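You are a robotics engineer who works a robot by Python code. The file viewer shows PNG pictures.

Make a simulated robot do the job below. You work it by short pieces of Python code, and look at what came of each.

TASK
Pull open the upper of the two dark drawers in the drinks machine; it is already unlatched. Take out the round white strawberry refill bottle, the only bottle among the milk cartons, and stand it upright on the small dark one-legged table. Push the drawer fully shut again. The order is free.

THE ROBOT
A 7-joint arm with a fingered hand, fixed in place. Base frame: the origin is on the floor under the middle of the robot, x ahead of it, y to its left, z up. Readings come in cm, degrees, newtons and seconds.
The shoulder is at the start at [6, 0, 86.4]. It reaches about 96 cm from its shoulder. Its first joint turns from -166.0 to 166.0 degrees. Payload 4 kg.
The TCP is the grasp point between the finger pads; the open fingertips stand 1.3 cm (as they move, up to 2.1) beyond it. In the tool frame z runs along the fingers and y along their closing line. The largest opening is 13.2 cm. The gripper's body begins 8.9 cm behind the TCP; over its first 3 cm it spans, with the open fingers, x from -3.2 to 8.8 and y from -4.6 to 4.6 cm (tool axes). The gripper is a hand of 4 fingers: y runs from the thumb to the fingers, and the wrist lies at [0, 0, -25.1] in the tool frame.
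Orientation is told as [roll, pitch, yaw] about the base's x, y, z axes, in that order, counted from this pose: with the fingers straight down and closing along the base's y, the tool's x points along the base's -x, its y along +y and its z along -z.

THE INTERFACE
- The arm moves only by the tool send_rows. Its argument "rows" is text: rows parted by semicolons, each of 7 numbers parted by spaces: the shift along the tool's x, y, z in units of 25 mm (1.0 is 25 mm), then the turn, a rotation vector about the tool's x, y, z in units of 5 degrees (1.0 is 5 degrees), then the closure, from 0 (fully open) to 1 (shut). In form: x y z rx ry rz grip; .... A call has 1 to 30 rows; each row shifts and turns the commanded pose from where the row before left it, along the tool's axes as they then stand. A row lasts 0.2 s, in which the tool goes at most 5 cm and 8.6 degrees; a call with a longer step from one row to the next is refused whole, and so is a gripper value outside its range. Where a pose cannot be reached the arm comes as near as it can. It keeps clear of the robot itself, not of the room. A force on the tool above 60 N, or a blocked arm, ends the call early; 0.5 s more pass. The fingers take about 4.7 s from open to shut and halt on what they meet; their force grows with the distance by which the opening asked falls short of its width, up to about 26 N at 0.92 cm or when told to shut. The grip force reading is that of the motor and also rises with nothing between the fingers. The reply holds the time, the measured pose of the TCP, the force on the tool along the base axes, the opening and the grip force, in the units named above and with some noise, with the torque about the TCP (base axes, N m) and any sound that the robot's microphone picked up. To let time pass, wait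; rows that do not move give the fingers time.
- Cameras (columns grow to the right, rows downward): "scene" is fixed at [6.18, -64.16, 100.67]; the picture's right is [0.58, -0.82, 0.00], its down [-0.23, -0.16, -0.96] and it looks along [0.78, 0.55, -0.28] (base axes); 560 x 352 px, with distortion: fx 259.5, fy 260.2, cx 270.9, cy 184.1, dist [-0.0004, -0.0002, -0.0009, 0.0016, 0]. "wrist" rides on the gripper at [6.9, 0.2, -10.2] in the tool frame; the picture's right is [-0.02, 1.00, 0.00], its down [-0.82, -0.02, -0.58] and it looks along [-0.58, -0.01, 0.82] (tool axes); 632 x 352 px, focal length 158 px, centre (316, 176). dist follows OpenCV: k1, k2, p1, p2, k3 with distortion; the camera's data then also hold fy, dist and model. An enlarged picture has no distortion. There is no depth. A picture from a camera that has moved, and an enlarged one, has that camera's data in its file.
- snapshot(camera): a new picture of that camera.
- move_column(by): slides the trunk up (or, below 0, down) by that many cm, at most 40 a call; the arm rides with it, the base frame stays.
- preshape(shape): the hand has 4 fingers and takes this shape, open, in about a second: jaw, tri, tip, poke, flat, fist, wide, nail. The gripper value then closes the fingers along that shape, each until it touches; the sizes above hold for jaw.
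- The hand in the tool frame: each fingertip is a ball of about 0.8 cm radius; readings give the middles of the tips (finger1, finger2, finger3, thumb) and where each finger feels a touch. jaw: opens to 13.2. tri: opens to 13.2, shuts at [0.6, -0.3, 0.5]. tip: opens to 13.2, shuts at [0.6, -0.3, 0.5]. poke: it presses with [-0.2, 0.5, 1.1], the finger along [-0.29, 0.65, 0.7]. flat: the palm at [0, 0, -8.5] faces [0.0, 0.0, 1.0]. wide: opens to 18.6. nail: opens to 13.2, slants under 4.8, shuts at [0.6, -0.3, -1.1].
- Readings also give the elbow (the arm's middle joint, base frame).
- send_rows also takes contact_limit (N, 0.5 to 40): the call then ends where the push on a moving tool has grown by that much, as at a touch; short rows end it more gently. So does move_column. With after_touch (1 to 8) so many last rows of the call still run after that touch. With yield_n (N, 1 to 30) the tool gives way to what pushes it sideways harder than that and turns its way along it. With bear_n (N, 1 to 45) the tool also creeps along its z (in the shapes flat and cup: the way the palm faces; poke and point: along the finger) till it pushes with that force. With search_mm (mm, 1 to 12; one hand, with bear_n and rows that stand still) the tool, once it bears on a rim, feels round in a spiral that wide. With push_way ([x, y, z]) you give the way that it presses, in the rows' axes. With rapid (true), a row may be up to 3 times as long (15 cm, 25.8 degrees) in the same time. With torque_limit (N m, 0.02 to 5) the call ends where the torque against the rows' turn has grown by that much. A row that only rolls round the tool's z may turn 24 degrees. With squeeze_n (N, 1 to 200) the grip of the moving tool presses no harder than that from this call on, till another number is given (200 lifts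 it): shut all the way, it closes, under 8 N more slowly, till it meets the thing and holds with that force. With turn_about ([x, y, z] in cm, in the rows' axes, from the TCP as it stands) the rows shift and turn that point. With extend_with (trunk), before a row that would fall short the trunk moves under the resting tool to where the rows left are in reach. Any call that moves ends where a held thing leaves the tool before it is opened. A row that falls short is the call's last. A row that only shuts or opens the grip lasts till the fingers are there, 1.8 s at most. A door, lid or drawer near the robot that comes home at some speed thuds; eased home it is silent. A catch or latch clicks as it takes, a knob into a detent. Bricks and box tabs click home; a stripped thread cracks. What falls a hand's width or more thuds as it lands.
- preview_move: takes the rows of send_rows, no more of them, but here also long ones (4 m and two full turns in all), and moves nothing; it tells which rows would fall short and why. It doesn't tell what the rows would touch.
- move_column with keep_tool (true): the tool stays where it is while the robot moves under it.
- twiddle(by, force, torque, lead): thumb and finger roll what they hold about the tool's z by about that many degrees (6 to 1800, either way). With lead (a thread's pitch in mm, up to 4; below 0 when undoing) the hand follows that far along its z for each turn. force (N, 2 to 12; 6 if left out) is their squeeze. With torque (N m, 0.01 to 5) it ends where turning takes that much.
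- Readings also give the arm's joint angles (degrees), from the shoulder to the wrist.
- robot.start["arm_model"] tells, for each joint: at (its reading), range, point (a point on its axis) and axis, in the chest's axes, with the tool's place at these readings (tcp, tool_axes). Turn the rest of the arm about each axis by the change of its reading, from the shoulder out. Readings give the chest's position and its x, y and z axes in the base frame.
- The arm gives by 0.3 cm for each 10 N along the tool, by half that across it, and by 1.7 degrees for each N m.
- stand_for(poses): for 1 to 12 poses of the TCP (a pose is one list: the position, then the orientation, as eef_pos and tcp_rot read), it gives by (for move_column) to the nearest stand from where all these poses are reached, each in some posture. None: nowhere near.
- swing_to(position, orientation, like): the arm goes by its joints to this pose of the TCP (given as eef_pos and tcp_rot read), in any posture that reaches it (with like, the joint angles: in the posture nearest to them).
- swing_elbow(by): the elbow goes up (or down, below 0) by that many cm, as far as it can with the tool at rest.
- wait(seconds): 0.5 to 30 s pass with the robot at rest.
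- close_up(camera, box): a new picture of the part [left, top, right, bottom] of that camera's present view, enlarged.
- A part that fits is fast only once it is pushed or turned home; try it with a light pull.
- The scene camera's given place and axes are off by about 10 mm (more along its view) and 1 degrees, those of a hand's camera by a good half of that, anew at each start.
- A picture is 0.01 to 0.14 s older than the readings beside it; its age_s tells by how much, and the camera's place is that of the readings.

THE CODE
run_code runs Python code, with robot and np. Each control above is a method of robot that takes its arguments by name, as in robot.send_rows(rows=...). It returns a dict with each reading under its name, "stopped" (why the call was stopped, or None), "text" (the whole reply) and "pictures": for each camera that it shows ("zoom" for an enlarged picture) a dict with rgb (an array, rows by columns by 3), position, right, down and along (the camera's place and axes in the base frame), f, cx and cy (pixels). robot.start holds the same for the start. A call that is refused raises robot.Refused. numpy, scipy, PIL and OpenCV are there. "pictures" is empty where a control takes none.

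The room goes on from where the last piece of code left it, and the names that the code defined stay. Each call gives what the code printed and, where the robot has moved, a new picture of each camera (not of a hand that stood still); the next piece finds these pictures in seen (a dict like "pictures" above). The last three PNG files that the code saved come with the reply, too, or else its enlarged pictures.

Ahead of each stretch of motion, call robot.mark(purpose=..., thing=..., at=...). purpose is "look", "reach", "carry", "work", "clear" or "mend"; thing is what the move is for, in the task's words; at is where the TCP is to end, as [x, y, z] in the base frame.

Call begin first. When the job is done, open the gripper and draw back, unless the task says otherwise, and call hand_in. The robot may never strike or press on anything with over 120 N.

Request:
begin()

```text
The code runs in /workdir/runs/start0.
t: 0.0
eef_pos: [38.89, 1.62, 102.59]
tcp_rot: [0.0, 0.0, 0.0]
force: [0.0, 0.0, -0.1]
wrist_torque: [-0.02, 0.01, 0.02]
gripper_width: 13.16
grasp_force: 0.0
shape: jaw
fingertips: [[1.77, 7.39, 0.5], [-1.79, 7.38, 0.48], [-1.8, -7.48, 0.47], [1.85, -7.39, 0.48]]
joint angles: [-2.5, -5.8, 0.4, 94.8, 0.0, 90.9, -87.2]
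elbow: [5.81, 0.08, 123.37]
trunk travel left (down, up): [-30.9, 28.1]
chest position: [-0.11, 0.0, 86.37]
chest axes: [[1.0, 0.0004, -0.0001], [-0.0004, 1.0, 0.0], [0.0001, 0.0, 1.0]]
at 0 s; pictures: scene, wrist
```

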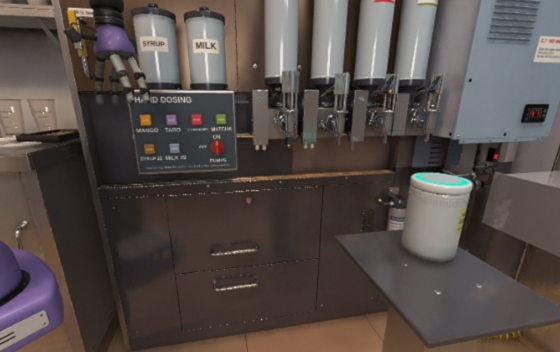

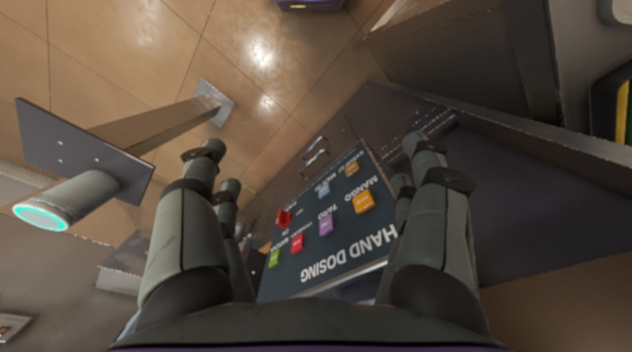

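```python
import json
from PIL import Image
s=robot.start
for k,v in s.items():
    if k!='pictures': print(k,v)
for c,p in s['pictures'].items():
    print(c,{k:v for k,v in p.items() if k!='rgb'})
def save(p,name,scale=2):
    im=Image.fromarray(np.asarray(p['rgb']).astype(np.uint8))
    im=im.resize((int(im.width*scale),int(im.height*scale)),Image.LANCZOS); im.save(name)
save(s['pictures']['scene'],'sc.png',2.5); save(s['pictures']['wrist'],'wr.png',2.5)
```

```text
stopped None
text t: 0.0
eef_pos: [38.89, 1.62, 102.59]
tcp_rot: [0.0, 0.0, 0.0]
force: [0.0, 0.0, -0.1]
wrist_torque: [-0.02, 0.01, 0.02]
gripper_width: 13.16
grasp_force: 0.0
shape: jaw
fingertips: [[1.77, 7.39, 0.5], [-1.79, 7.38, 0.48], [-1.8, -7.48, 0.47], [1.85, -7.39, 0.48]]
joint angles: [-2.5, -5.8, 0.4, 94.8, 0.0, 90.9, -87.2]
elbow: [5.81, 0.08, 123.37]
trunk travel left (down, up): [-30.9, 28.1]
chest position: [-0.11, 0.0, 86.37]
chest axes: [[1.0, 0.0004, -0.0001], [-0.0004, 1.0, 0.0], [0.0001, 0.0, 1.0]]
t 0.0
eef_pos [38.89, 1.62, 102.59]
tcp_rot [0.0, 0.0, 0.0]
force [0.0, 0.0, -0.1]
wrist_torque [-0.02, 0.01, 0.02]
gripper_width 13.16
grasp_force 0.0
shape jaw
fingertips [[1.77, 7.39, 0.5], [-1.79, 7.38, 0.48], [-1.8, -7.48, 0.47], [1.85, -7.39, 0.48]]
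joint angles [-2.5, -5.8, 0.4, 94.8, 0.0, 90.9, -87.2]
elbow [5.81, 0.08, 123.37]
trunk travel left (down, up) [-30.9, 28.1]
chest position [-0.11, 0.0, 86.37]
chest axes [[1.0, 0.0004, -0.0001], [-0.0004, 1.0, 0.0], [0.0001, 0.0, 1.0]]
arm_model {'at': [-2.46, -5.77, 0.35, 94.83, 0.03, 90.95, -87.21], 'range': [[-164.0, 164.0], [-84.0, 118.0], [-147.0, 147.0], [2.0, 147.0], [-164.0, 164.0], [-115.0, 115.0], [-172.0, 172.0]], 'point': [[5.99, 0.0, -16.54], [5.99, 0.0, 0.02], [4.87, -0.05, 11.05], [6.0, 0.02, 37.17], [16.5, 0.54, 41.1], [38.93, 1.64, 41.47], [38.93, 1.63, 34.47]], 'axis': [[0.0001, 0.0, -1.0], [-0.0429, 0.9991, 0.0], [-0.1006, -0.0044, 0.9949], [-0.049, 0.9988, -0.0006], [0.9987, 0.049, 0.0167], [-0.049, 0.9988, -0.0001], [0.0001, -0.0001, -1.0]], 'slides': [False, False, False, False, False, False, False], 'tcp': [38.94, 1.63, 16.34], 'tool_axes': [[-1.0, -0.0002, -0.0001], [-0.0002, 1.0, -0.0001], [0.0001, -0.0001, -1.0]]}
scene {'position': array([  6.18, -64.16, 100.67]), 'right': array([ 0.5756, -0.8177,  0.    ]), 'down': array([-0.2309, -0.1625, -0.9593]), 'along': array([ 0.7844,  0.5522, -0.2824]), 'f': 259.5, 'cx': 270.9, 'cy': 184.1, 'fy': 260.2, 'dist': array([-0.0004, -0.0002, -0.0009,  0.0016,  0.    ]), 'model': 'radial', 'age_s': 0.05}
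wrist {'position': array([ 32.03,   1.84, 112.94]), 'right': array([ 2.400e-02,  9.997e-01, -8.000e-04]), 'down': array([ 0.8159, -0.0191,  0.5778]), 'along': array([ 0.5776, -0.0145, -0.8162]), 'f': 158.0, 'cx': 316.0, 'cy': 176.0, 'age_s': 0.047}
at 0 s; pictures: sc.png, wr.png
```

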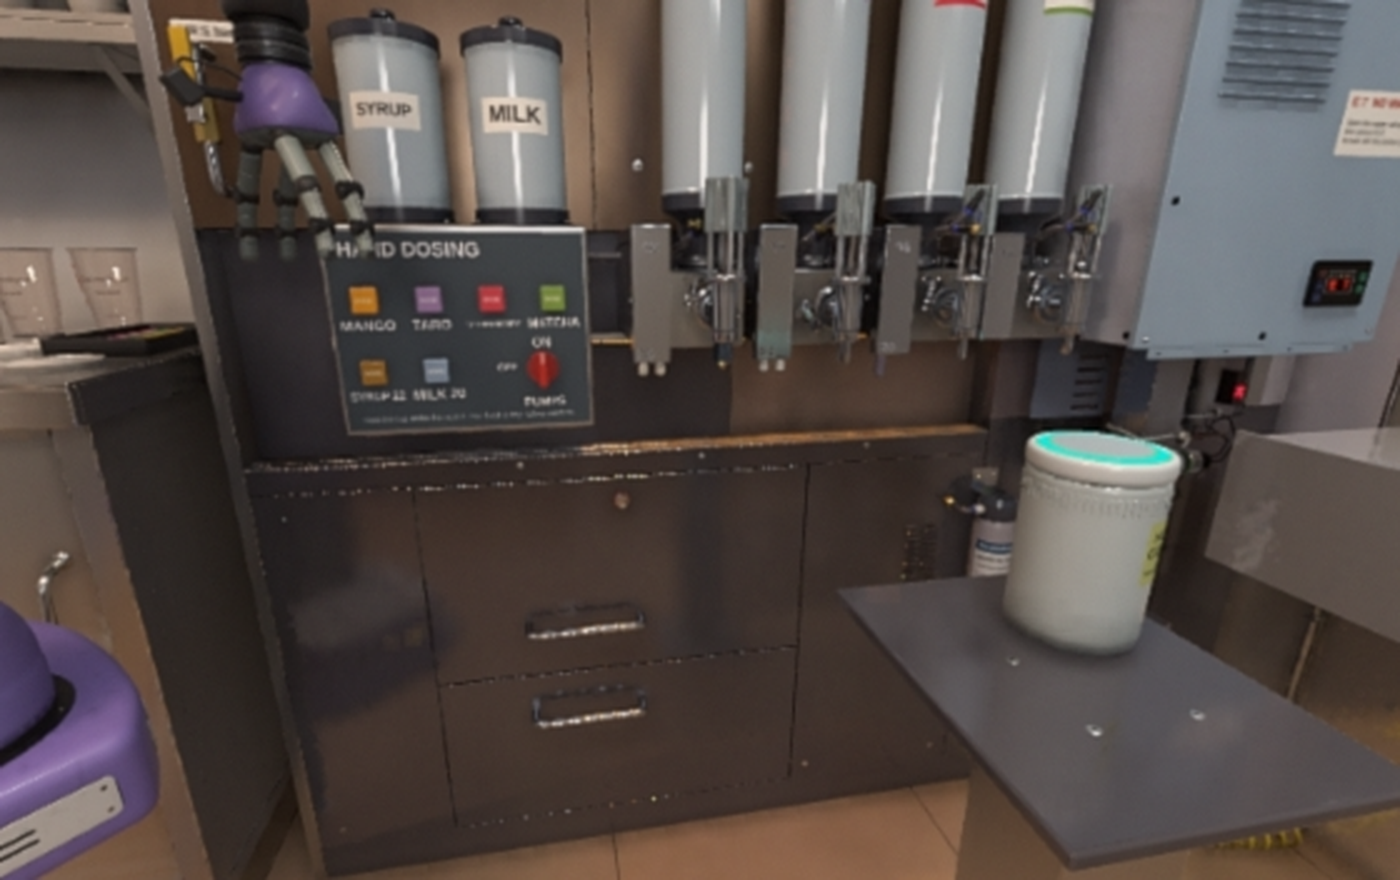

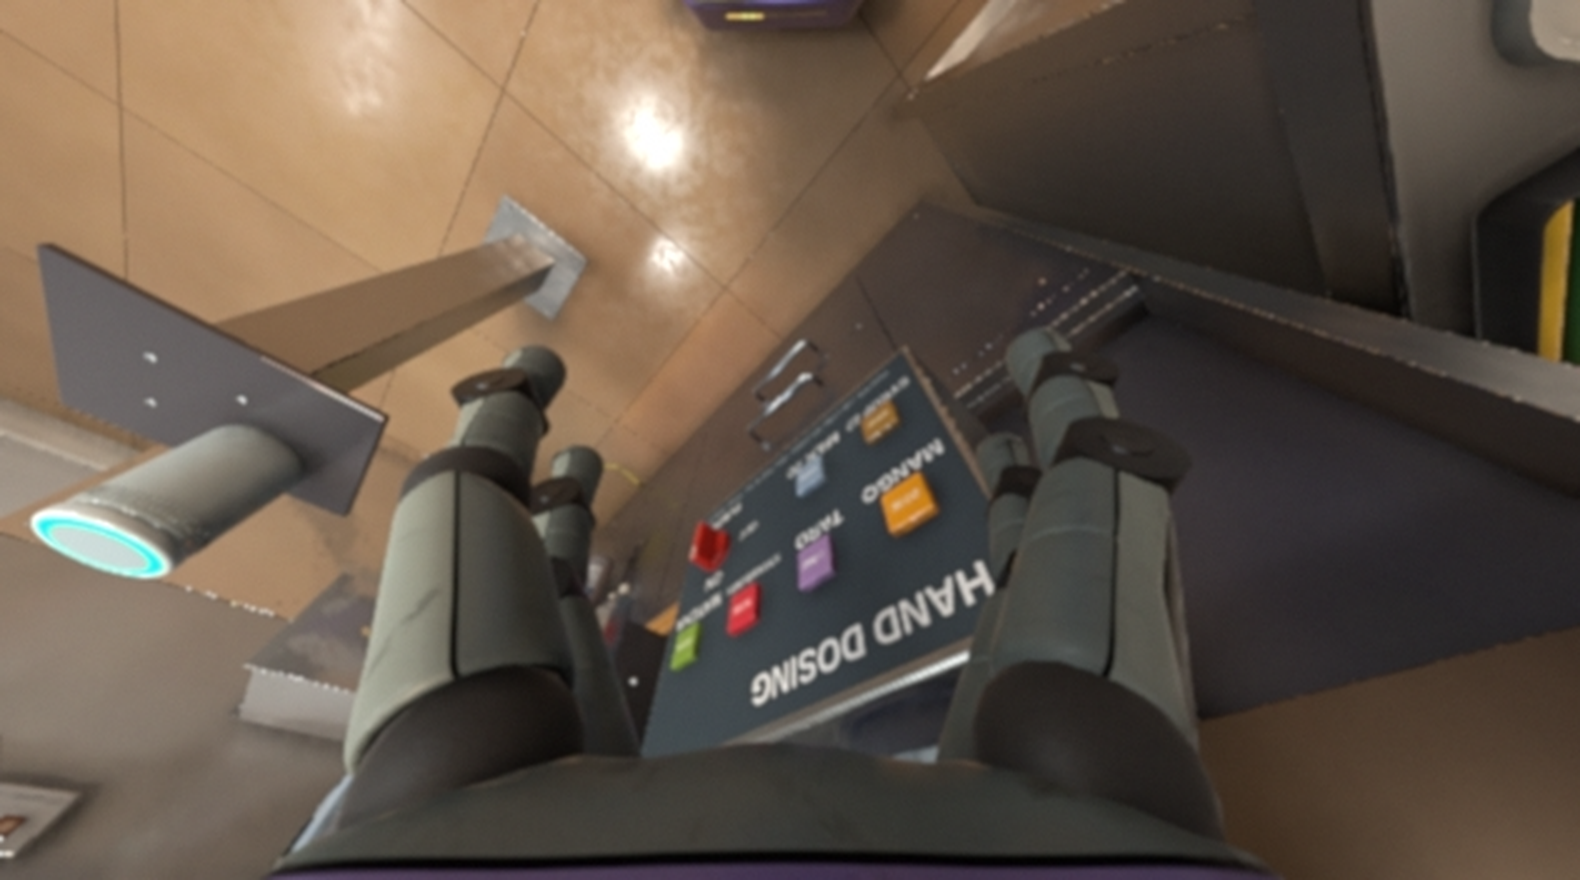

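```python
z1=robot.close_up(camera='scene',box=[160,170,340,340])['pictures']['zoom']
z2=robot.close_up(camera='wrist',box=[280,120,360,190])['pictures']['zoom']
z3=robot.close_up(camera='scene',box=[200,230,280,300])['pictures']['zoom']
for z in (z1,z2,z3): print(z['rgb'].shape,{k:v for k,v in z.items() if k!='rgb'})
save(z1,'a.png',1.5);save(z2,'b.png',1.5);save(z3,'c.png',1.5)
```

```text
(350, 560, 3) {'position': array([  6.18, -64.16, 100.67]), 'right': array([ 0.5756, -0.8177,  0.    ]), 'down': array([-0.2309, -0.1625, -0.9593]), 'along': array([ 0.7844,  0.5522, -0.2824]), 'f': 534.0, 'cx': 323.6, 'cy': 28.9, 'age_s': 0.05}
(352, 632, 3) {'position': array([ 32.03,   1.84, 112.94]), 'right': array([ 2.400e-02,  9.997e-01, -8.000e-04]), 'down': array([ 0.8159, -0.0191,  0.5778]), 'along': array([ 0.5776, -0.0145, -0.8162]), 'f': 794.7, 'cx': 295.9, 'cy': 281.6, 'age_s': 0.047}
(350, 560, 3) {'position': array([  6.18, -64.16, 100.67]), 'right': array([ 0.5756, -0.8177,  0.    ]), 'down': array([-0.2309, -0.1625, -0.9593]), 'along': array([ 0.7844,  0.5522, -0.2824]), 'f': 1295.7, 'cx': 434.9, 'cy': -228.9, 'age_s': 0.05}
at 0 s; pictures: a.png, b.png, c.png
```

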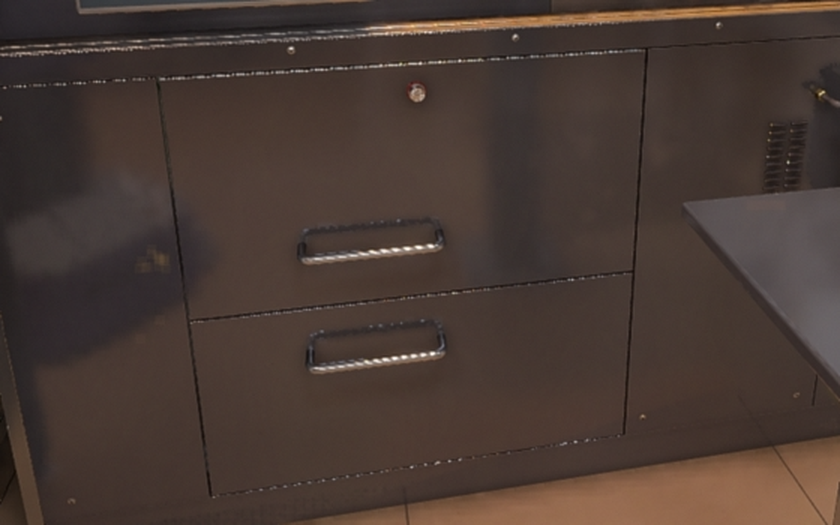

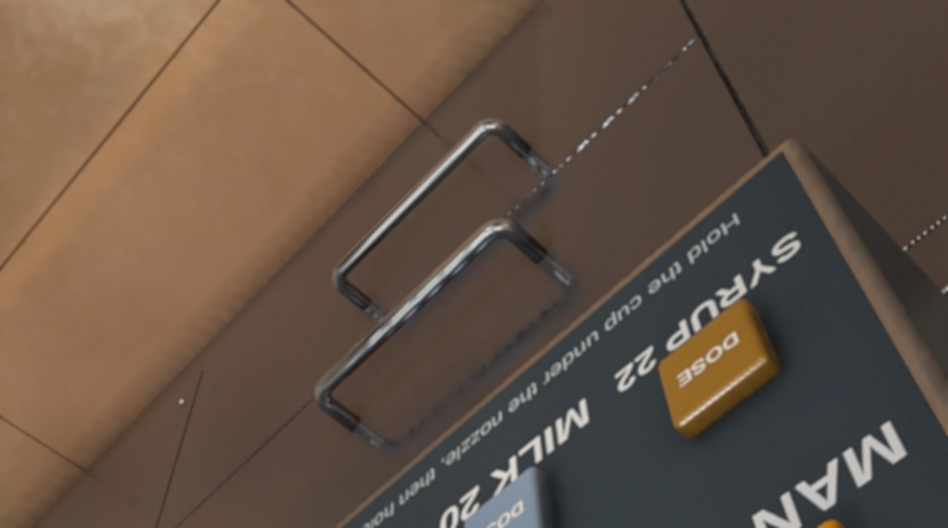

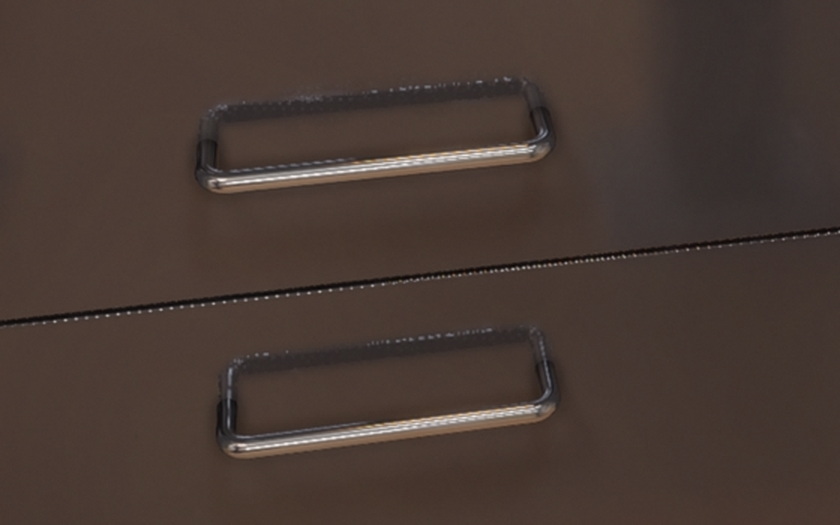

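```python
def ray(p,u,v,sc=1):
    u=(u+.5)/sc-.5; v=(v+.5)/sc-.5
    d=np.array(p['along'])+np.array(p['right'])*(u-p['cx'])/p['f']+np.array(p['down'])*(v-p['cy'])/p.get('fy',p['f'])
    return np.array(p['position'],float),d/np.linalg.norm(d)
def tri(*rs):
    A=np.zeros((3,3));b=np.zeros(3)
    for o,d in rs:
        M=np.eye(3)-np.outer(d,d);A+=M;b+=M@o
    x=np.linalg.solve(A,b)
    return x,[round(float(np.linalg.norm(np.cross(x-o,d))),2) for o,d in rs]
def onz(r,z):
    o,d=r;return o+d*(z-o[2])/d[2]
def onpl(r,p0,n):
    o,d=r;return o+d*np.dot(np.array(p0)-o,n)/np.dot(d,n)
def proj(p,X,sc=1):
    d=np.array(X)-p['position'];a=d@p['along']
    return np.array([(p['cx']+p['f']*(d@p['right'])/a+.5)*sc-.5,(p['cy']+p.get('fy',p['f'])*(d@p['down'])/a+.5)*sc-.5])
np.set_printoptions(precision=2,suppress=True)
S0=s['pictures']['scene'];W0=s['pictures']['wrist']
for n,a,b in [('up L',(211,181),(502,229)),('up R',(545,148),(325,394)),('up Lbase',(208,143),(541,257)),('up Rbase',(540,110),(355,425)),('lo L',(232,445),(488,128)),('lo R',(548,407),(340,276)),('lo Lbase',(228,402),(527,152)),('lo Rbase',(546,364),(368,305))]:
    print(n,tri(ray(z3,*a,1.5),ray(z2,*b,1.5)))
for n,a,b in [('panel BL',(347,435),(905,348)),('mango',(363,300),(908,500)),('taro',(428,300),(814,560)),('matcha',(553,297),(684,645)),('syrup',(373,373),(879,420)),('table far-left',(838,592),(388,417)),('table near-left',(1072,862),(40,247)),('screw1',(1013,661),(242,399)),('screw2',(1094,731),(151,357)),('screw3',(1197,714),(151,402)),('cyl top',(1103,447),(100,544)),('mach BL',(328,875),(921,201))]:
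    print(n,tri(ray(S0,*a,2.5),ray(W0,*b,2.5)))
```

```text
up L (array([64.45,  4.46, 47.17]), [0.16, 0.16])
up R (array([76.55, -7.38, 47.05]), [0.38, 0.38])
up Lbase (array([66.29,  6.8 , 47.59]), [0.27, 0.27])
up Rbase (array([78.62, -5.46, 47.72]), [0.34, 0.34])
lo L (array([64.17,  4.05, 31.64]), [0.2, 0.2])
lo R (array([76.16, -7.5 , 31.38]), [0.44, 0.44])
lo Lbase (array([66.2 ,  6.78, 31.71]), [0.39, 0.39])
lo Rbase (array([78.57, -5.47, 31.78]), [0.46, 0.46])
panel BL (array([44.76, 10.97, 81.89]), [0.08, 0.08])
mango (array([47.06,  7.79, 97.41]), [0.01, 0.01])
taro (array([51.94,  2.79, 97.39]), [0.05, 0.05])
matcha (array([61.82, -7.01, 97.51]), [0.08, 0.08])
syrup (array([47.1 ,  7.73, 89.24]), [0.04, 0.04])
table far-left (array([ 55.56, -46.17,  73.7 ]), [0.27, 0.27])
table near-left (array([ 36.63, -65.57,  73.98]), [0.11, 0.11])
screw1 (array([ 52.44, -60.45,  74.11]), [0.12, 0.12])
screw2 (array([ 47.21, -65.67,  74.18]), [0.08, 0.08])
screw3 (array([ 52.47, -70.75,  74.28]), [0.11, 0.11])
cyl top (array([ 59.6 , -63.22,  88.6 ]), [0.08, 0.08])
mach BL (array([40.93, 32.02,  4.39]), [0.54, 0.54])
at 0 s; pictures: none, as the robot has not moved
```

```python
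q2=np.sqrt(.5)
def ab(X): return np.array([(X[0]+X[1])*q2,(X[0]-X[1])*q2,X[2]])
def xy(a,b,z): return np.array([(a+b)*q2,(a-b)*q2,z])
nA=np.array([q2,q2,0]);nB=np.array([q2,-q2,0]);nZ=np.array([0,0,1.])
for n,a,b in [('refl L',(216,112),(569,287)),('refl R',(527,86),(390,447))]:
    x,e=tri(ray(z3,*a,1.5),ray(z2,*b,1.5));print(n,ab(x),e)
for n,a in [('TL',(159,80)),('TR',(646,49)),('BL',(189,322)),('BR',(634,272)),('lock',(417,93)),('loBL',(211,496)),('loBR',(624,435))]:
    print(n,ab(onpl(ray(z1,*a,1.5),xy(52,0,0),nA)))
for n,a in [('pBL',(347,435)),('pBR',(594,424)),('pTR',(586,228)),('pTL',(322,228))]:
    print(n,ab(onpl(ray(S0,*a,2.5),xy(39.4,0,0),nA)))
for n,a in [('t1',(388,417)),('t2',(40,247)),('t3',(62,402)),('t4',(348,514))]:
    print(n,ab(onz(ray(W0,*a,2.5),74)))
for z in (5,15,25): print(z,onz(ray(W0,700,25,2.5),z),onz(ray(W0,845,25,2.5),z))
z4=robot.close_up(camera='wrist',box=[230,0,400,95])['pictures']['zoom']
z5=robot.close_up(camera='scene',box=[0,200,160,352])['pictures']['zoom']
z6=robot.close_up(camera='scene',box=[320,160,560,352])['pictures']['zoom']
save(z4,'a.png',1.5);save(z5,'b.png',1.5);save(z6,'c.png',1.5)
```

```text
refl L [54.39 42.32 47.81] [0.35, 0.35]
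refl R [54.67 59.14 47.65] [0.26, 0.26]
TL [52.   27.49 70.42]
TR [52.   86.68 71.12]
BL [52.   27.56 37.86]
BR [52.   86.85 38.69]
lock [52.   57.31 66.97]
loBL [52.   27.67 10.14]
loBR [52.   86.8  11.07]
pBL [39.4  23.81 81.87]
pBR [39.4  52.96 82.04]
pTR [ 39.4   52.88 105.27]
pTL [ 39.4   24.38 104.99]
t1 [ 6.83 71.12 74.  ]
t2 [-20.52  72.42  74.  ]
t3 [-20.41  94.35  74.  ]
t4 [ 6.97 92.91 74.  ]
5 [ 10.3  -15.14   5.  ] [10.97 12.67  5.  ]
15 [ 12.32 -13.57  15.  ] [12.93 11.67 15.  ]
25 [ 14.33 -12.    25.  ] [14.88 10.66 25.  ]
at 0 s; pictures: a.png, b.png, c.png
```

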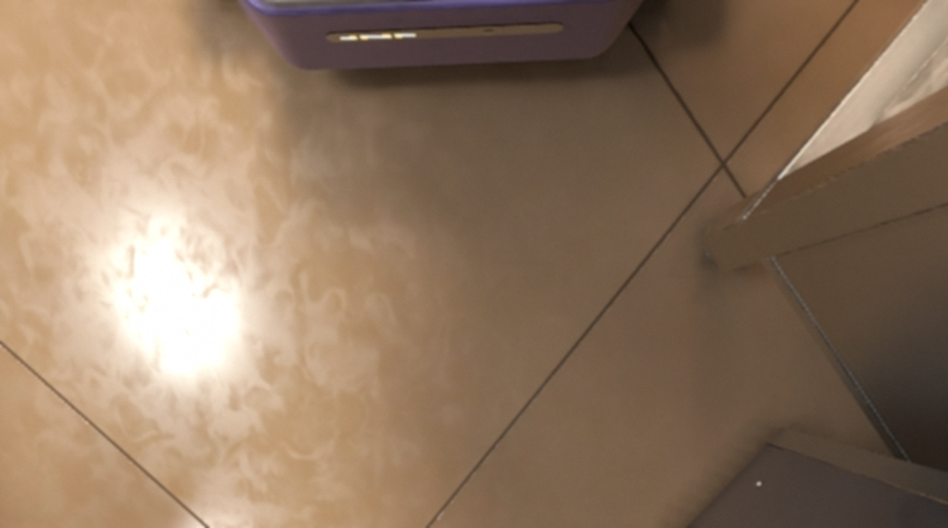

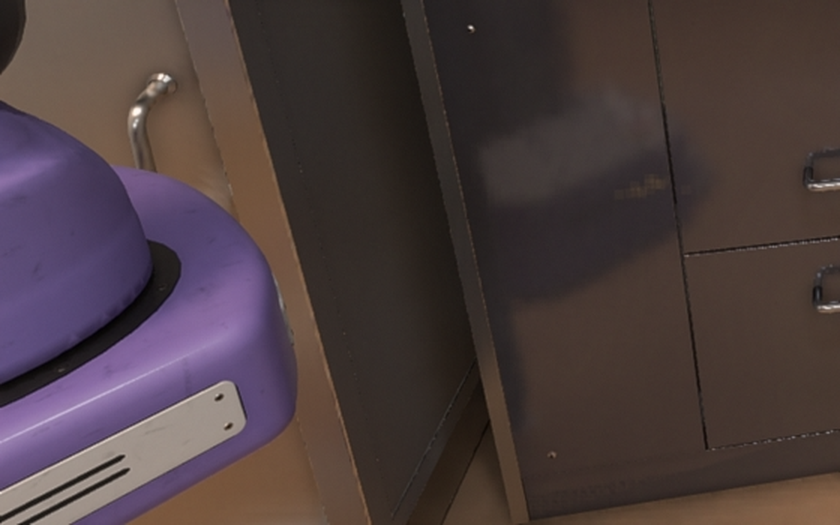

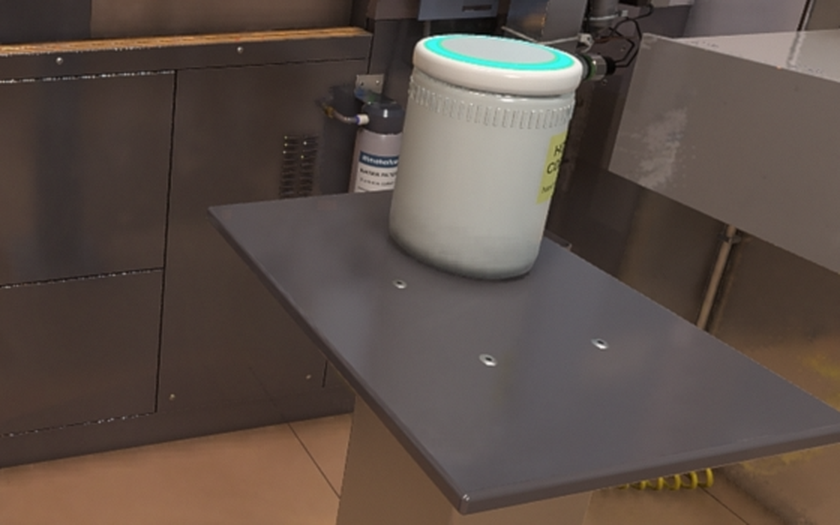

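```python
from scipy.spatial.transform import Rotation as Rot, Slerp
from scipy.interpolate import CubicSpline, PchipInterpolator
R0=np.diag([-1.,1,-1])
def Rof(rot): return Rot.from_euler('xyz',rot,degrees=True).as_matrix()@R0
def rotof(R): return Rot.from_matrix(R@R0.T).as_euler('xyz',degrees=True)
def Rzy(z,y):
    z=np.array(z,float);z/=np.linalg.norm(z);y=np.array(y,float);y=y-z*(y@z);y/=np.linalg.norm(y)
    return np.column_stack([np.cross(y,z),y,z])
def Rpitch(deg):
    t=np.radians(deg);return Rzy(nA*np.cos(t)-nZ*np.sin(t),nZ*np.cos(t)+nA*np.sin(t))
last=robot.start
def cur(): return np.array(last['eef_pos'],float),Rof(last['tcp_rot'])
def path(wps,n,ease=True):
    # wps: list of (pos,R,grip); smooth curve through them
    P=np.array([w[0] for w in wps]);Rs=Rot.from_matrix([w[1] for w in wps]);G=[w[2] for w in wps]
    d=[max(np.linalg.norm(P[i+1]-P[i])/5,np.degrees((Rs[i].inv()*Rs[i+1]).magnitude())/8.6,1e-3) for i in range(len(P)-1)]
    u=np.r_[0,np.cumsum(d)];u/=u[-1]
    v=np.minimum(1,np.minimum(np.arange(n)+.7,np.arange(n)[::-1]+.5)/min(4,n/2)) if ease else np.ones(n)
    t=np.clip(np.cumsum(v)/v.sum(),0,1)
    Pab=np.array([ab(p) for p in P]);f=PchipInterpolator(u,Pab);sl=Slerp(u,Rs)
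    return [(xy(*f(x)),sl(x).as_matrix(),float(np.interp(x,u,G))) for x in t]
def torows(p,R,poses):
    out=[]
    for p1,R1,g in poses:
        d=R.T@(p1-p)/2.5;r=np.degrees(Rot.from_matrix(R.T@R1).as_rotvec())/5
        out.append(' '.join('%.4f'%x for x in (*d,*r,g)));p,R=p1,R1
    return '; '.join(out)
def show(r):
    global last
    last=r;print(r['text']);print('ab',ab(r['eef_pos']),'F_ab',ab(r['force']))
AM=robot.start['arm_model']
def fk(q,chest=None):
    chest=np.array(last['chest position']) if chest is None else chest
    R=np.eye(3);t=np.zeros(3);pts=[]
    for i in range(7):
        p=np.array(AM['point'][i]);ax=np.array(AM['axis'][i]);pts.append(R@p+t+chest)
        Ri=Rot.from_rotvec(ax/np.linalg.norm(ax)*np.radians(q[i]-AM['at'][i])).as_matrix()
        t=t+R@(p-Ri@p);R=R@Ri
    return R@np.array(AM['tcp'])+t+chest,R@np.array(AM['tool_axes']).T,pts
lim=np.array(AM['range'])
def ik(p,R,q,chest=None):
    q=np.array(q,float)
    def err(q):
        p1,R1,_=fk(q,chest);return np.r_[p-p1,20*Rot.from_matrix(R@R1.T).as_rotvec()]
    for it in range(30):
        e=err(q)
        if np.linalg.norm(e)<.01:break
        J=np.column_stack([(e-err(q+np.eye(7)[i]*.01))/.01 for i in range(7)])
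        q=np.clip(q+np.clip(J.T@np.linalg.solve(J@J.T+1e-4*np.eye(6),e),-10,10),lim[:,0],lim[:,1])
    return q,np.linalg.norm(e)
def sim(poses,q=None,every=3,chest=None):
    q=last['joint angles'] if q is None else q
    for i,(p,R,g) in enumerate(poses):
        q,e=ik(p,R,q,chest)
        if i%every==0 or i==len(poses)-1:
            pts=fk(q,chest)[2];print(i,'tcp',ab(p).round(0),'q',q.round(0),'el',ab(pts[3]).round(0),'wr',ab(pts[5]).round(0),round(e,2))
    return q
Rh=Rpitch(6)
p,R=cur()
gh=1-3.8/13.2
poses=path([(p,R,0.05),(xy(27,45,68),Slerp([0,1],Rot.from_matrix([R,Rh]))(.6).as_matrix(),.5),(xy(41,50.9,47.9),Rh,gh)],24)
q=sim(poses)
pull=path([(xy(41,50.9,47.9),Rh,1),(xy(49,50.9,47.2),Rh,1)],3)+path([(xy(49,50.9,47.2),Rh,1),(xy(2,50.9,47.2),Rh,1)],12)
sim(pull,q)
rows=torows(p,R,poses)
print(robot.preview_move(rows=rows+'; '+torows(poses[-1][0],Rh,[(xy(49,50.9,47.2),Rh,1),(xy(25,50.9,47.2),Rh,1),(xy(10,50.9,47.2),Rh,1),(xy(0,50.9,47.2),Rh,1)]))['text'])
```

```text
0 tcp [ 29.  27. 102.] q [ -2.  -6.  -0.  96.   1.  90. -88.] el [  4.   4. 124.] wr [ 28.  27. 127.] 0.0
3 tcp [28. 31. 96.] q [  2.  -4.  -7. 105.   9.  77. -97.] el [  5.   5. 124.] wr [ 24.  32. 121.] 0.0
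6 tcp [27. 36. 88.] q [   9.    4.  -14.  114.   26.   63. -116.] el [  7.  10. 123.] wr [ 18.  39. 111.] 0.0
9 tcp [27. 40. 79.] q [  18.   18.  -16.  117.   48.   59. -139.] el [ 10.  18. 120.] wr [ 13.  44. 100.] 0.0
12 tcp [27. 44. 71.] q [  29.   35.  -12.  116.   66.   61. -158.] el [ 10.  27. 115.] wr [ 9. 48. 88.] 0.0
15 tcp [28. 47. 63.] q [  37.   53.   -6.  109.   78.   67. -168.] el [  8.  36. 106.] wr [ 7. 50. 76.] 0.0
18 tcp [34. 49. 55.] q [  39.   71.    1.   96.   87.   71. -171.] el [ 8. 40. 95.] wr [10. 51. 63.] 0.0
21 tcp [40. 51. 49.] q [  38.   88.    8.   79.   93.   73. -169.] el [ 9. 41. 84.] wr [15. 51. 53.] 0.0
23 tcp [41. 51. 48.] q [  37.   92.    9.   75.   94.   74. -168.] el [10. 41. 81.] wr [16. 51. 51.] 0.01
0 tcp [43. 51. 48.] q [  36.   93.   10.   73.   95.   72. -167.] el [11. 40. 81.] wr [18. 51. 50.] 0.0
3 tcp [48. 51. 47.] q [  31.   95.   12.   68.   97.   69. -165.] el [14. 39. 80.] wr [23. 51. 50.] 0.01
6 tcp [36. 51. 47.] q [  41.   92.    6.   76.   91.   77. -169.] el [ 7. 41. 81.] wr [11. 51. 50.] 0.0
9 tcp [19. 51. 47.] q [  54.   92.   -4.   75.   81.   90. -168.] el [-2. 40. 81.] wr [-6. 51. 50.] 0.0
12 tcp [ 5. 51. 47.] q [  66.   97.  -11.   61.   73.  101. -162.] el [-10.  38.  78.] wr [-20.  51.  50.] 0.0
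14 tcp [ 2. 51. 47.] q [  69.   98.  -12.   56.   72.  104. -160.] el [-11.  37.  78.] wr [-23.  51.  50.] 0.0
every row is in reach
fingertips at the last pose, as now bent (base frame): [[35.7, -33.8, 54.6], [38.2, -36.4, 54.6], [37.1, -37.4, 39.9], [34.6, -34.9, 39.9]]
at 0 s; pictures: scene, wrist
```

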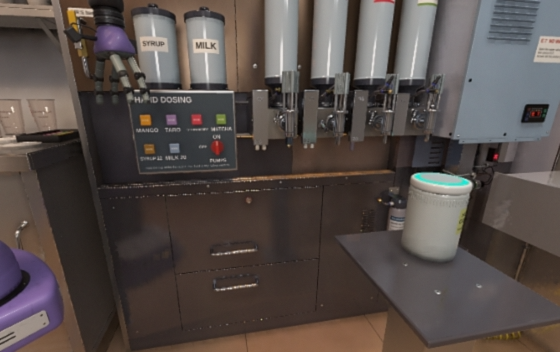

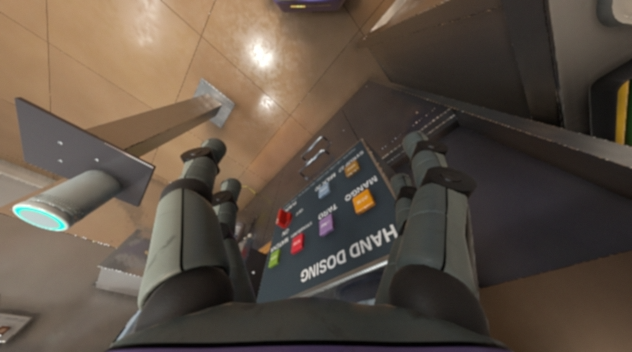

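```python
robot.mark(purpose='reach',thing='handle of the upper drawer',at=xy(49,50.9,47.2).round(1).tolist())
show(robot.send_rows(rows=rows))
W1=robot.snapshot(camera='wrist')['pictures']['wrist']
z7=robot.close_up(camera='scene',box=[170,210,310,300])['pictures']['zoom']
save(W1,'a.png',2.5);save(z7,'b.png',1.5)
```

```text
t: 5.5
eef_pos: [65.06, -7.04, 47.93]
tcp_rot: [84.1, -0.1, -45.0]
force: [0.6, -0.8, -0.5]
wrist_torque: [0.02, 0.0, 0.03]
gripper_width: 3.83
grasp_force: 0.0
shape: jaw
fingertips: [[1.85, 2.7, 0.49], [-1.77, 2.7, 0.52], [-1.82, -2.75, 0.53], [1.75, -2.68, 0.56]]
joint angles: [37.6, 92.0, 9.5, 75.1, 93.5, 73.5, -167.9]
elbow: [35.69, -22.24, 81.72]
joints allow a turn about the tool's z of: [340.0, 0.0]
trunk travel left (down, up): [-30.9, 28.1]
chest position: [0.02, -0.14, 86.49]
chest axes: [[1.0, -0.0011, -0.0003], [0.0011, 1.0, 0.0], [0.0003, 0.0, 1.0]]
ab [41.03 50.98 47.93] F_ab [-0.14  0.99 -0.5 ]
at 5 s; pictures: scene, wrist, a.png, b.png
```

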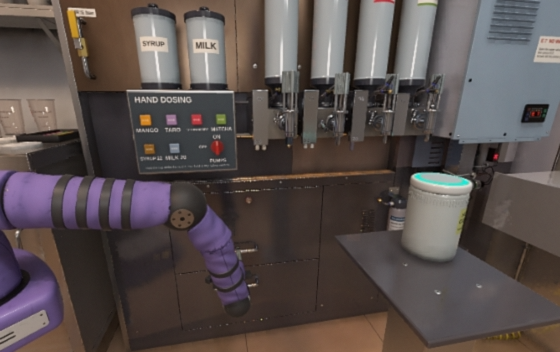

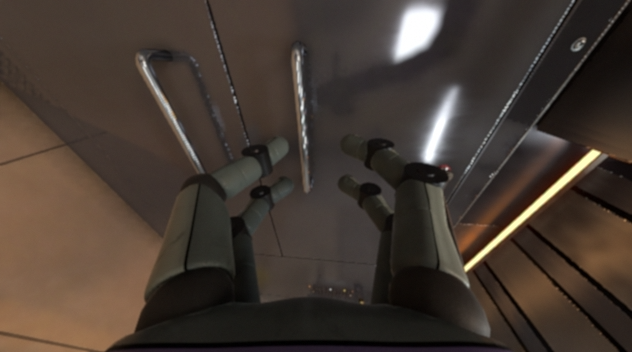

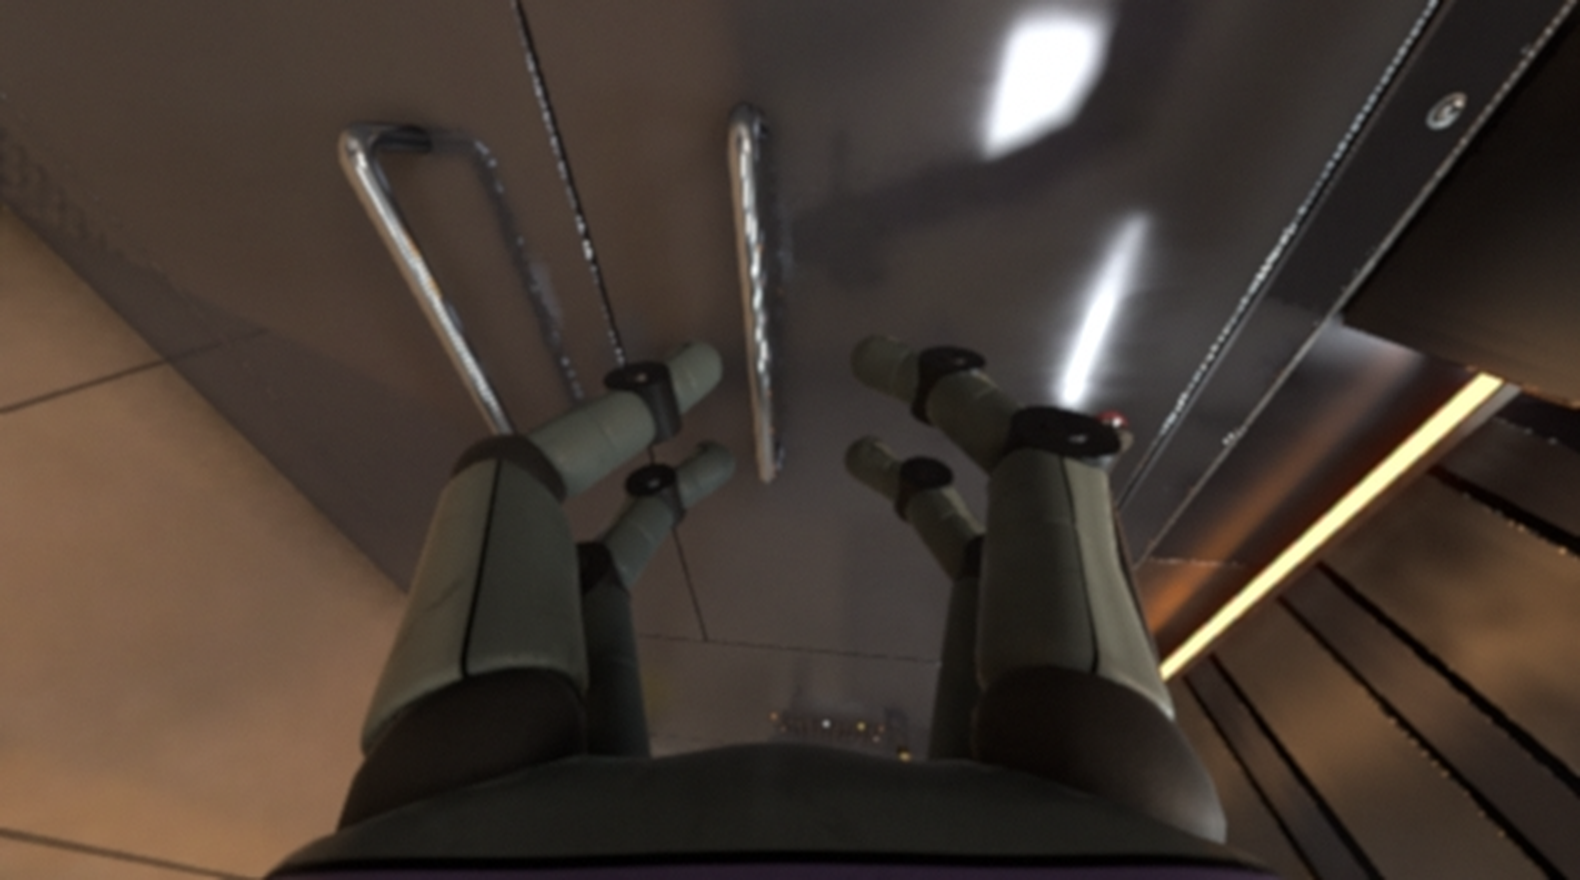

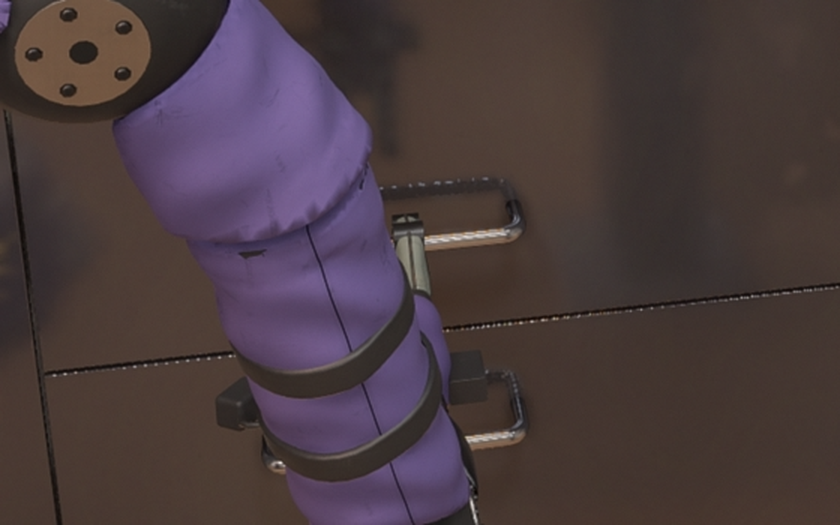

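```python
for n,a,b,c in [('up L',(211,181),(502,229),(741,128)),('up R',(545,148),(325,394),(767,472)),('lo L',(232,445),(488,128),(355,143)),('lo Lbase',(228,402),(527,152),(428,139))]:
    x,e=tri(ray(z3,*a,1.5),ray(z2,*b,1.5),ray(W1,*c,2.5));x2,e2=tri(ray(z2,*b,1.5),ray(W1,*c,2.5));print(n,ab(x),e,ab(x2),e2)
p,R=cur()
for f in last['fingertips']: print(proj(W1,p+R@np.array(f),2.5))
print(ab(onpl(ray(W1,757,300,2.5),xy(48.8,0,0),nA)),ab(onpl(ray(W1,744,300,2.5),xy(48.8,0,0),nA)))
```

```text
up L [49.42 42.73 45.98] [0.79, 0.31, 0.62] [49.34 42.94 45.41] [0.13, 0.13]
up R [49.5  59.67 46.02] [0.82, 0.36, 0.56] [49.38 59.74 45.49] [0.09, 0.09]
lo L [48.31 42.77 31.09] [0.49, 0.31, 0.61] [48.82 42.97 29.73] [0.18, 0.18]
lo Lbase [51.83 42.37 30.99] [0.62, 0.55, 0.7] [52.3  42.52 29.71] [0.4, 0.4]
[879.3  369.62]
[868.07 465.82]
[710.89 469.58]
[696.52 375.61]
[48.8  49.14 45.71] [48.8  49.14 45.12]
at 5 s; pictures: none, as the robot has not moved
```

```python
p,R=cur()
G=xy(49.8,51.2,45.55)
robot.mark(purpose='reach',thing='handle of the upper drawer',at=G.round(1).tolist())
poses=path([(p,R,gh),(xy(46.5,51.2,45.8),Rh,gh),(G,Rh,gh)],8)
show(robot.send_rows(rows=torows(p,R,poses),contact_limit=6))
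W2=robot.snapshot(camera='wrist')['pictures']['wrist'];save(W2,'a.png',2.5)
```

```text
t: 9.7
eef_pos: [71.41, -0.98, 45.57]
tcp_rot: [84.1, -0.1, -45.0]
force: [0.2, 0.3, 1.0]
wrist_torque: [-0.01, 0.0, 0.0]
gripper_width: 3.83
grasp_force: 0.0
shape: jaw
fingertips: [[1.85, 2.7, 0.49], [-1.77, 2.7, 0.52], [-1.82, -2.75, 0.53], [1.75, -2.68, 0.56]]
joint angles: [29.7, 98.7, 13.9, 61.8, 96.4, 67.4, -163.1]
elbow: [37.87, -17.11, 77.26]
joints allow a turn about the tool's z of: [330.0, -10.0]
trunk travel left (down, up): [-30.9, 28.1]
chest position: [0.02, -0.14, 86.49]
chest axes: [[1.0, 0.0, -0.0002], [0.0, 1.0, 0.0], [0.0002, 0.0, 1.0]]
ab [49.8  51.19 45.57] F_ab [ 0.35 -0.07  1.  ]
at 10 s; pictures: scene, wrist, a.png
```

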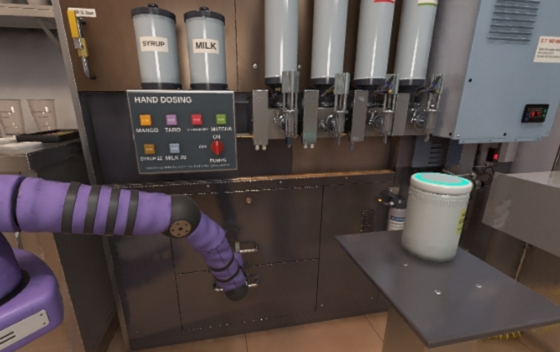

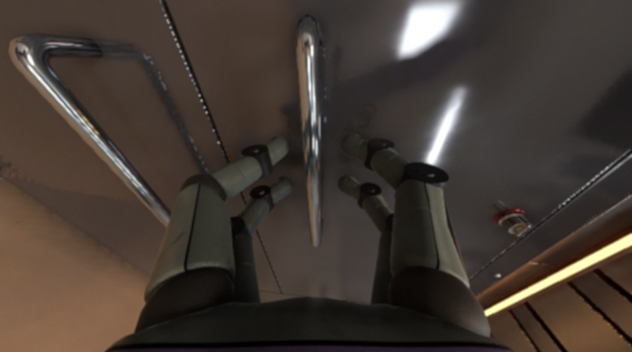

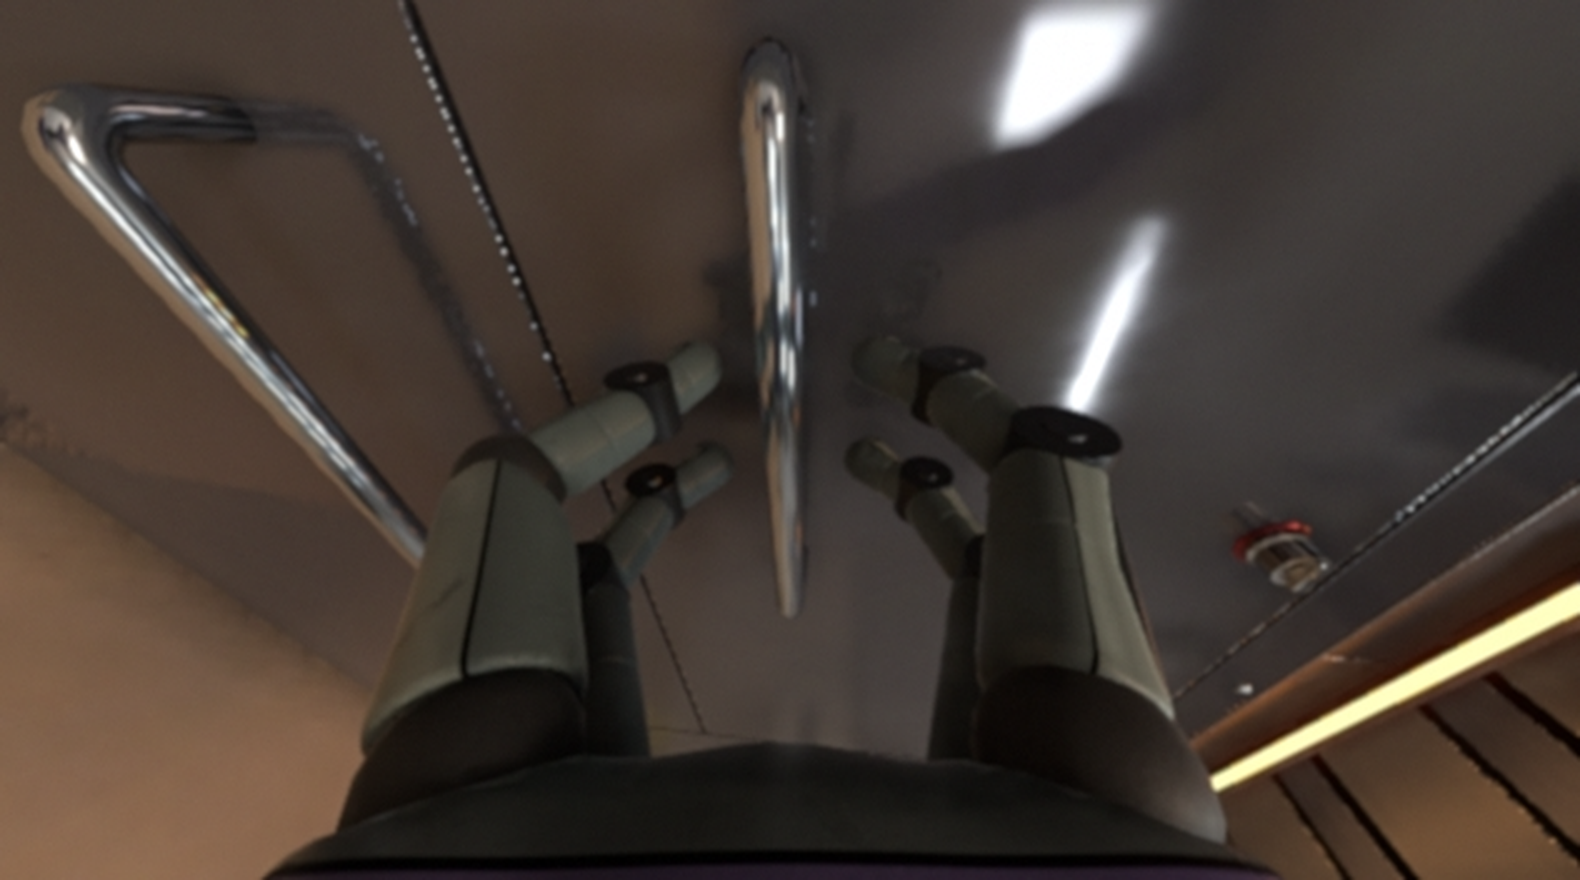

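```python
for n,a,b in [('up R',(767,472),(791,603)),('lo L',(355,143),(55,122)),('lo Lbase',(430,139),(250,122))]:
    x,e=tri(ray(W1,*a,2.5),ray(W2,*b,2.5));print(n,ab(x),e)
robot.mark(purpose='work',thing='upper drawer: grip the handle',at=G.round(1).tolist())
show(robot.send_rows(rows='0 0 0 0 0 0 1'))
```

```text
up R [49.46 59.68 45.49] [0.03, 0.03]
lo L [49.31 43.11 29.34] [0.02, 0.02]
lo Lbase [52.95 42.87 29.49] [0.03, 0.03]
t: 12.0
eef_pos: [71.63, -0.61, 45.39]
tcp_rot: [84.2, -0.3, -44.8]
force: [6.1, 5.9, -0.6]
mean force: [2.01, 1.8, 0.11]
wrist_torque: [-0.03, -0.05, 0.01]
gripper_width: 0.14
grasp_force: 25.7
shape: jaw
fingertips: [[1.8, 0.28, 0.2], [-1.73, 0.27, 0.25], [-1.79, -0.51, 0.24], [1.8, -0.61, 0.44]]
joint angles: [29.4, 98.9, 14.0, 61.2, 96.4, 67.2, -162.9]
elbow: [37.68, -16.66, 76.95]
joints allow a turn about the tool's z of: [330.0, -10.0]
trunk travel left (down, up): [-30.9, 28.1]
chest position: [0.06, -0.13, 86.48]
chest axes: [[1.0, 0.0, -0.0007], [0.0, 1.0, -0.0002], [0.0007, 0.0002, 1.0]]
ab [50.22 51.08 45.39] F_ab [ 8.49  0.14 -0.6 ]
at 12 s; pictures: scene, wrist
```

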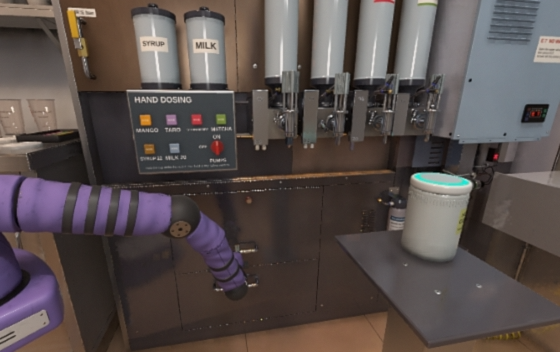

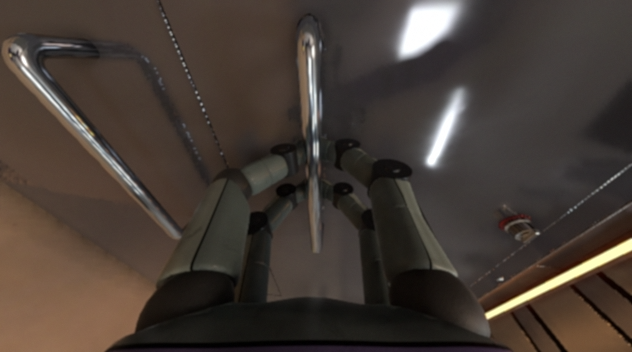

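```python
p,R=cur()
T=p-nA*27
robot.mark(purpose='work',thing='upper drawer: pull open',at=T.round(1).tolist())
show(robot.send_rows(rows=torows(p,R,path([(p,R,1),(T,R,1)],20)),yield_n=8))
z8=robot.close_up(camera='scene',box=[120,160,400,352])['pictures']['zoom'];save(z8,'a.png',2)
```

```text
t: 16.3
eef_pos: [52.41, -19.89, 45.5]
tcp_rot: [83.9, 0.0, -45.1]
force: [4.7, 2.9, -0.6]
wrist_torque: [-0.03, -0.09, -0.1]
gripper_width: 0.05
grasp_force: 25.7
shape: jaw
fingertips: [[1.8, 0.28, 0.2], [-1.8, 0.4, 0.3], [-1.81, -0.53, 0.38], [1.8, -0.61, 0.44]]
joint angles: [53.1, 94.6, 0.7, 73.2, 80.7, 85.1, -167.9]
elbow: [28.29, -29.33, 79.9]
joints allow a turn about the tool's z of: [340.0, 0.0]
trunk travel left (down, up): [-30.9, 28.1]
chest position: [0.05, -0.14, 86.48]
chest axes: [[1.0, 0.0001, -0.0006], [-0.0001, 1.0, 0.0], [0.0006, 0.0, 1.0]]
ab [23.   51.12 45.5 ] F_ab [ 5.37  1.27 -0.6 ]
at 16 s; pictures: scene, wrist, a.png
```

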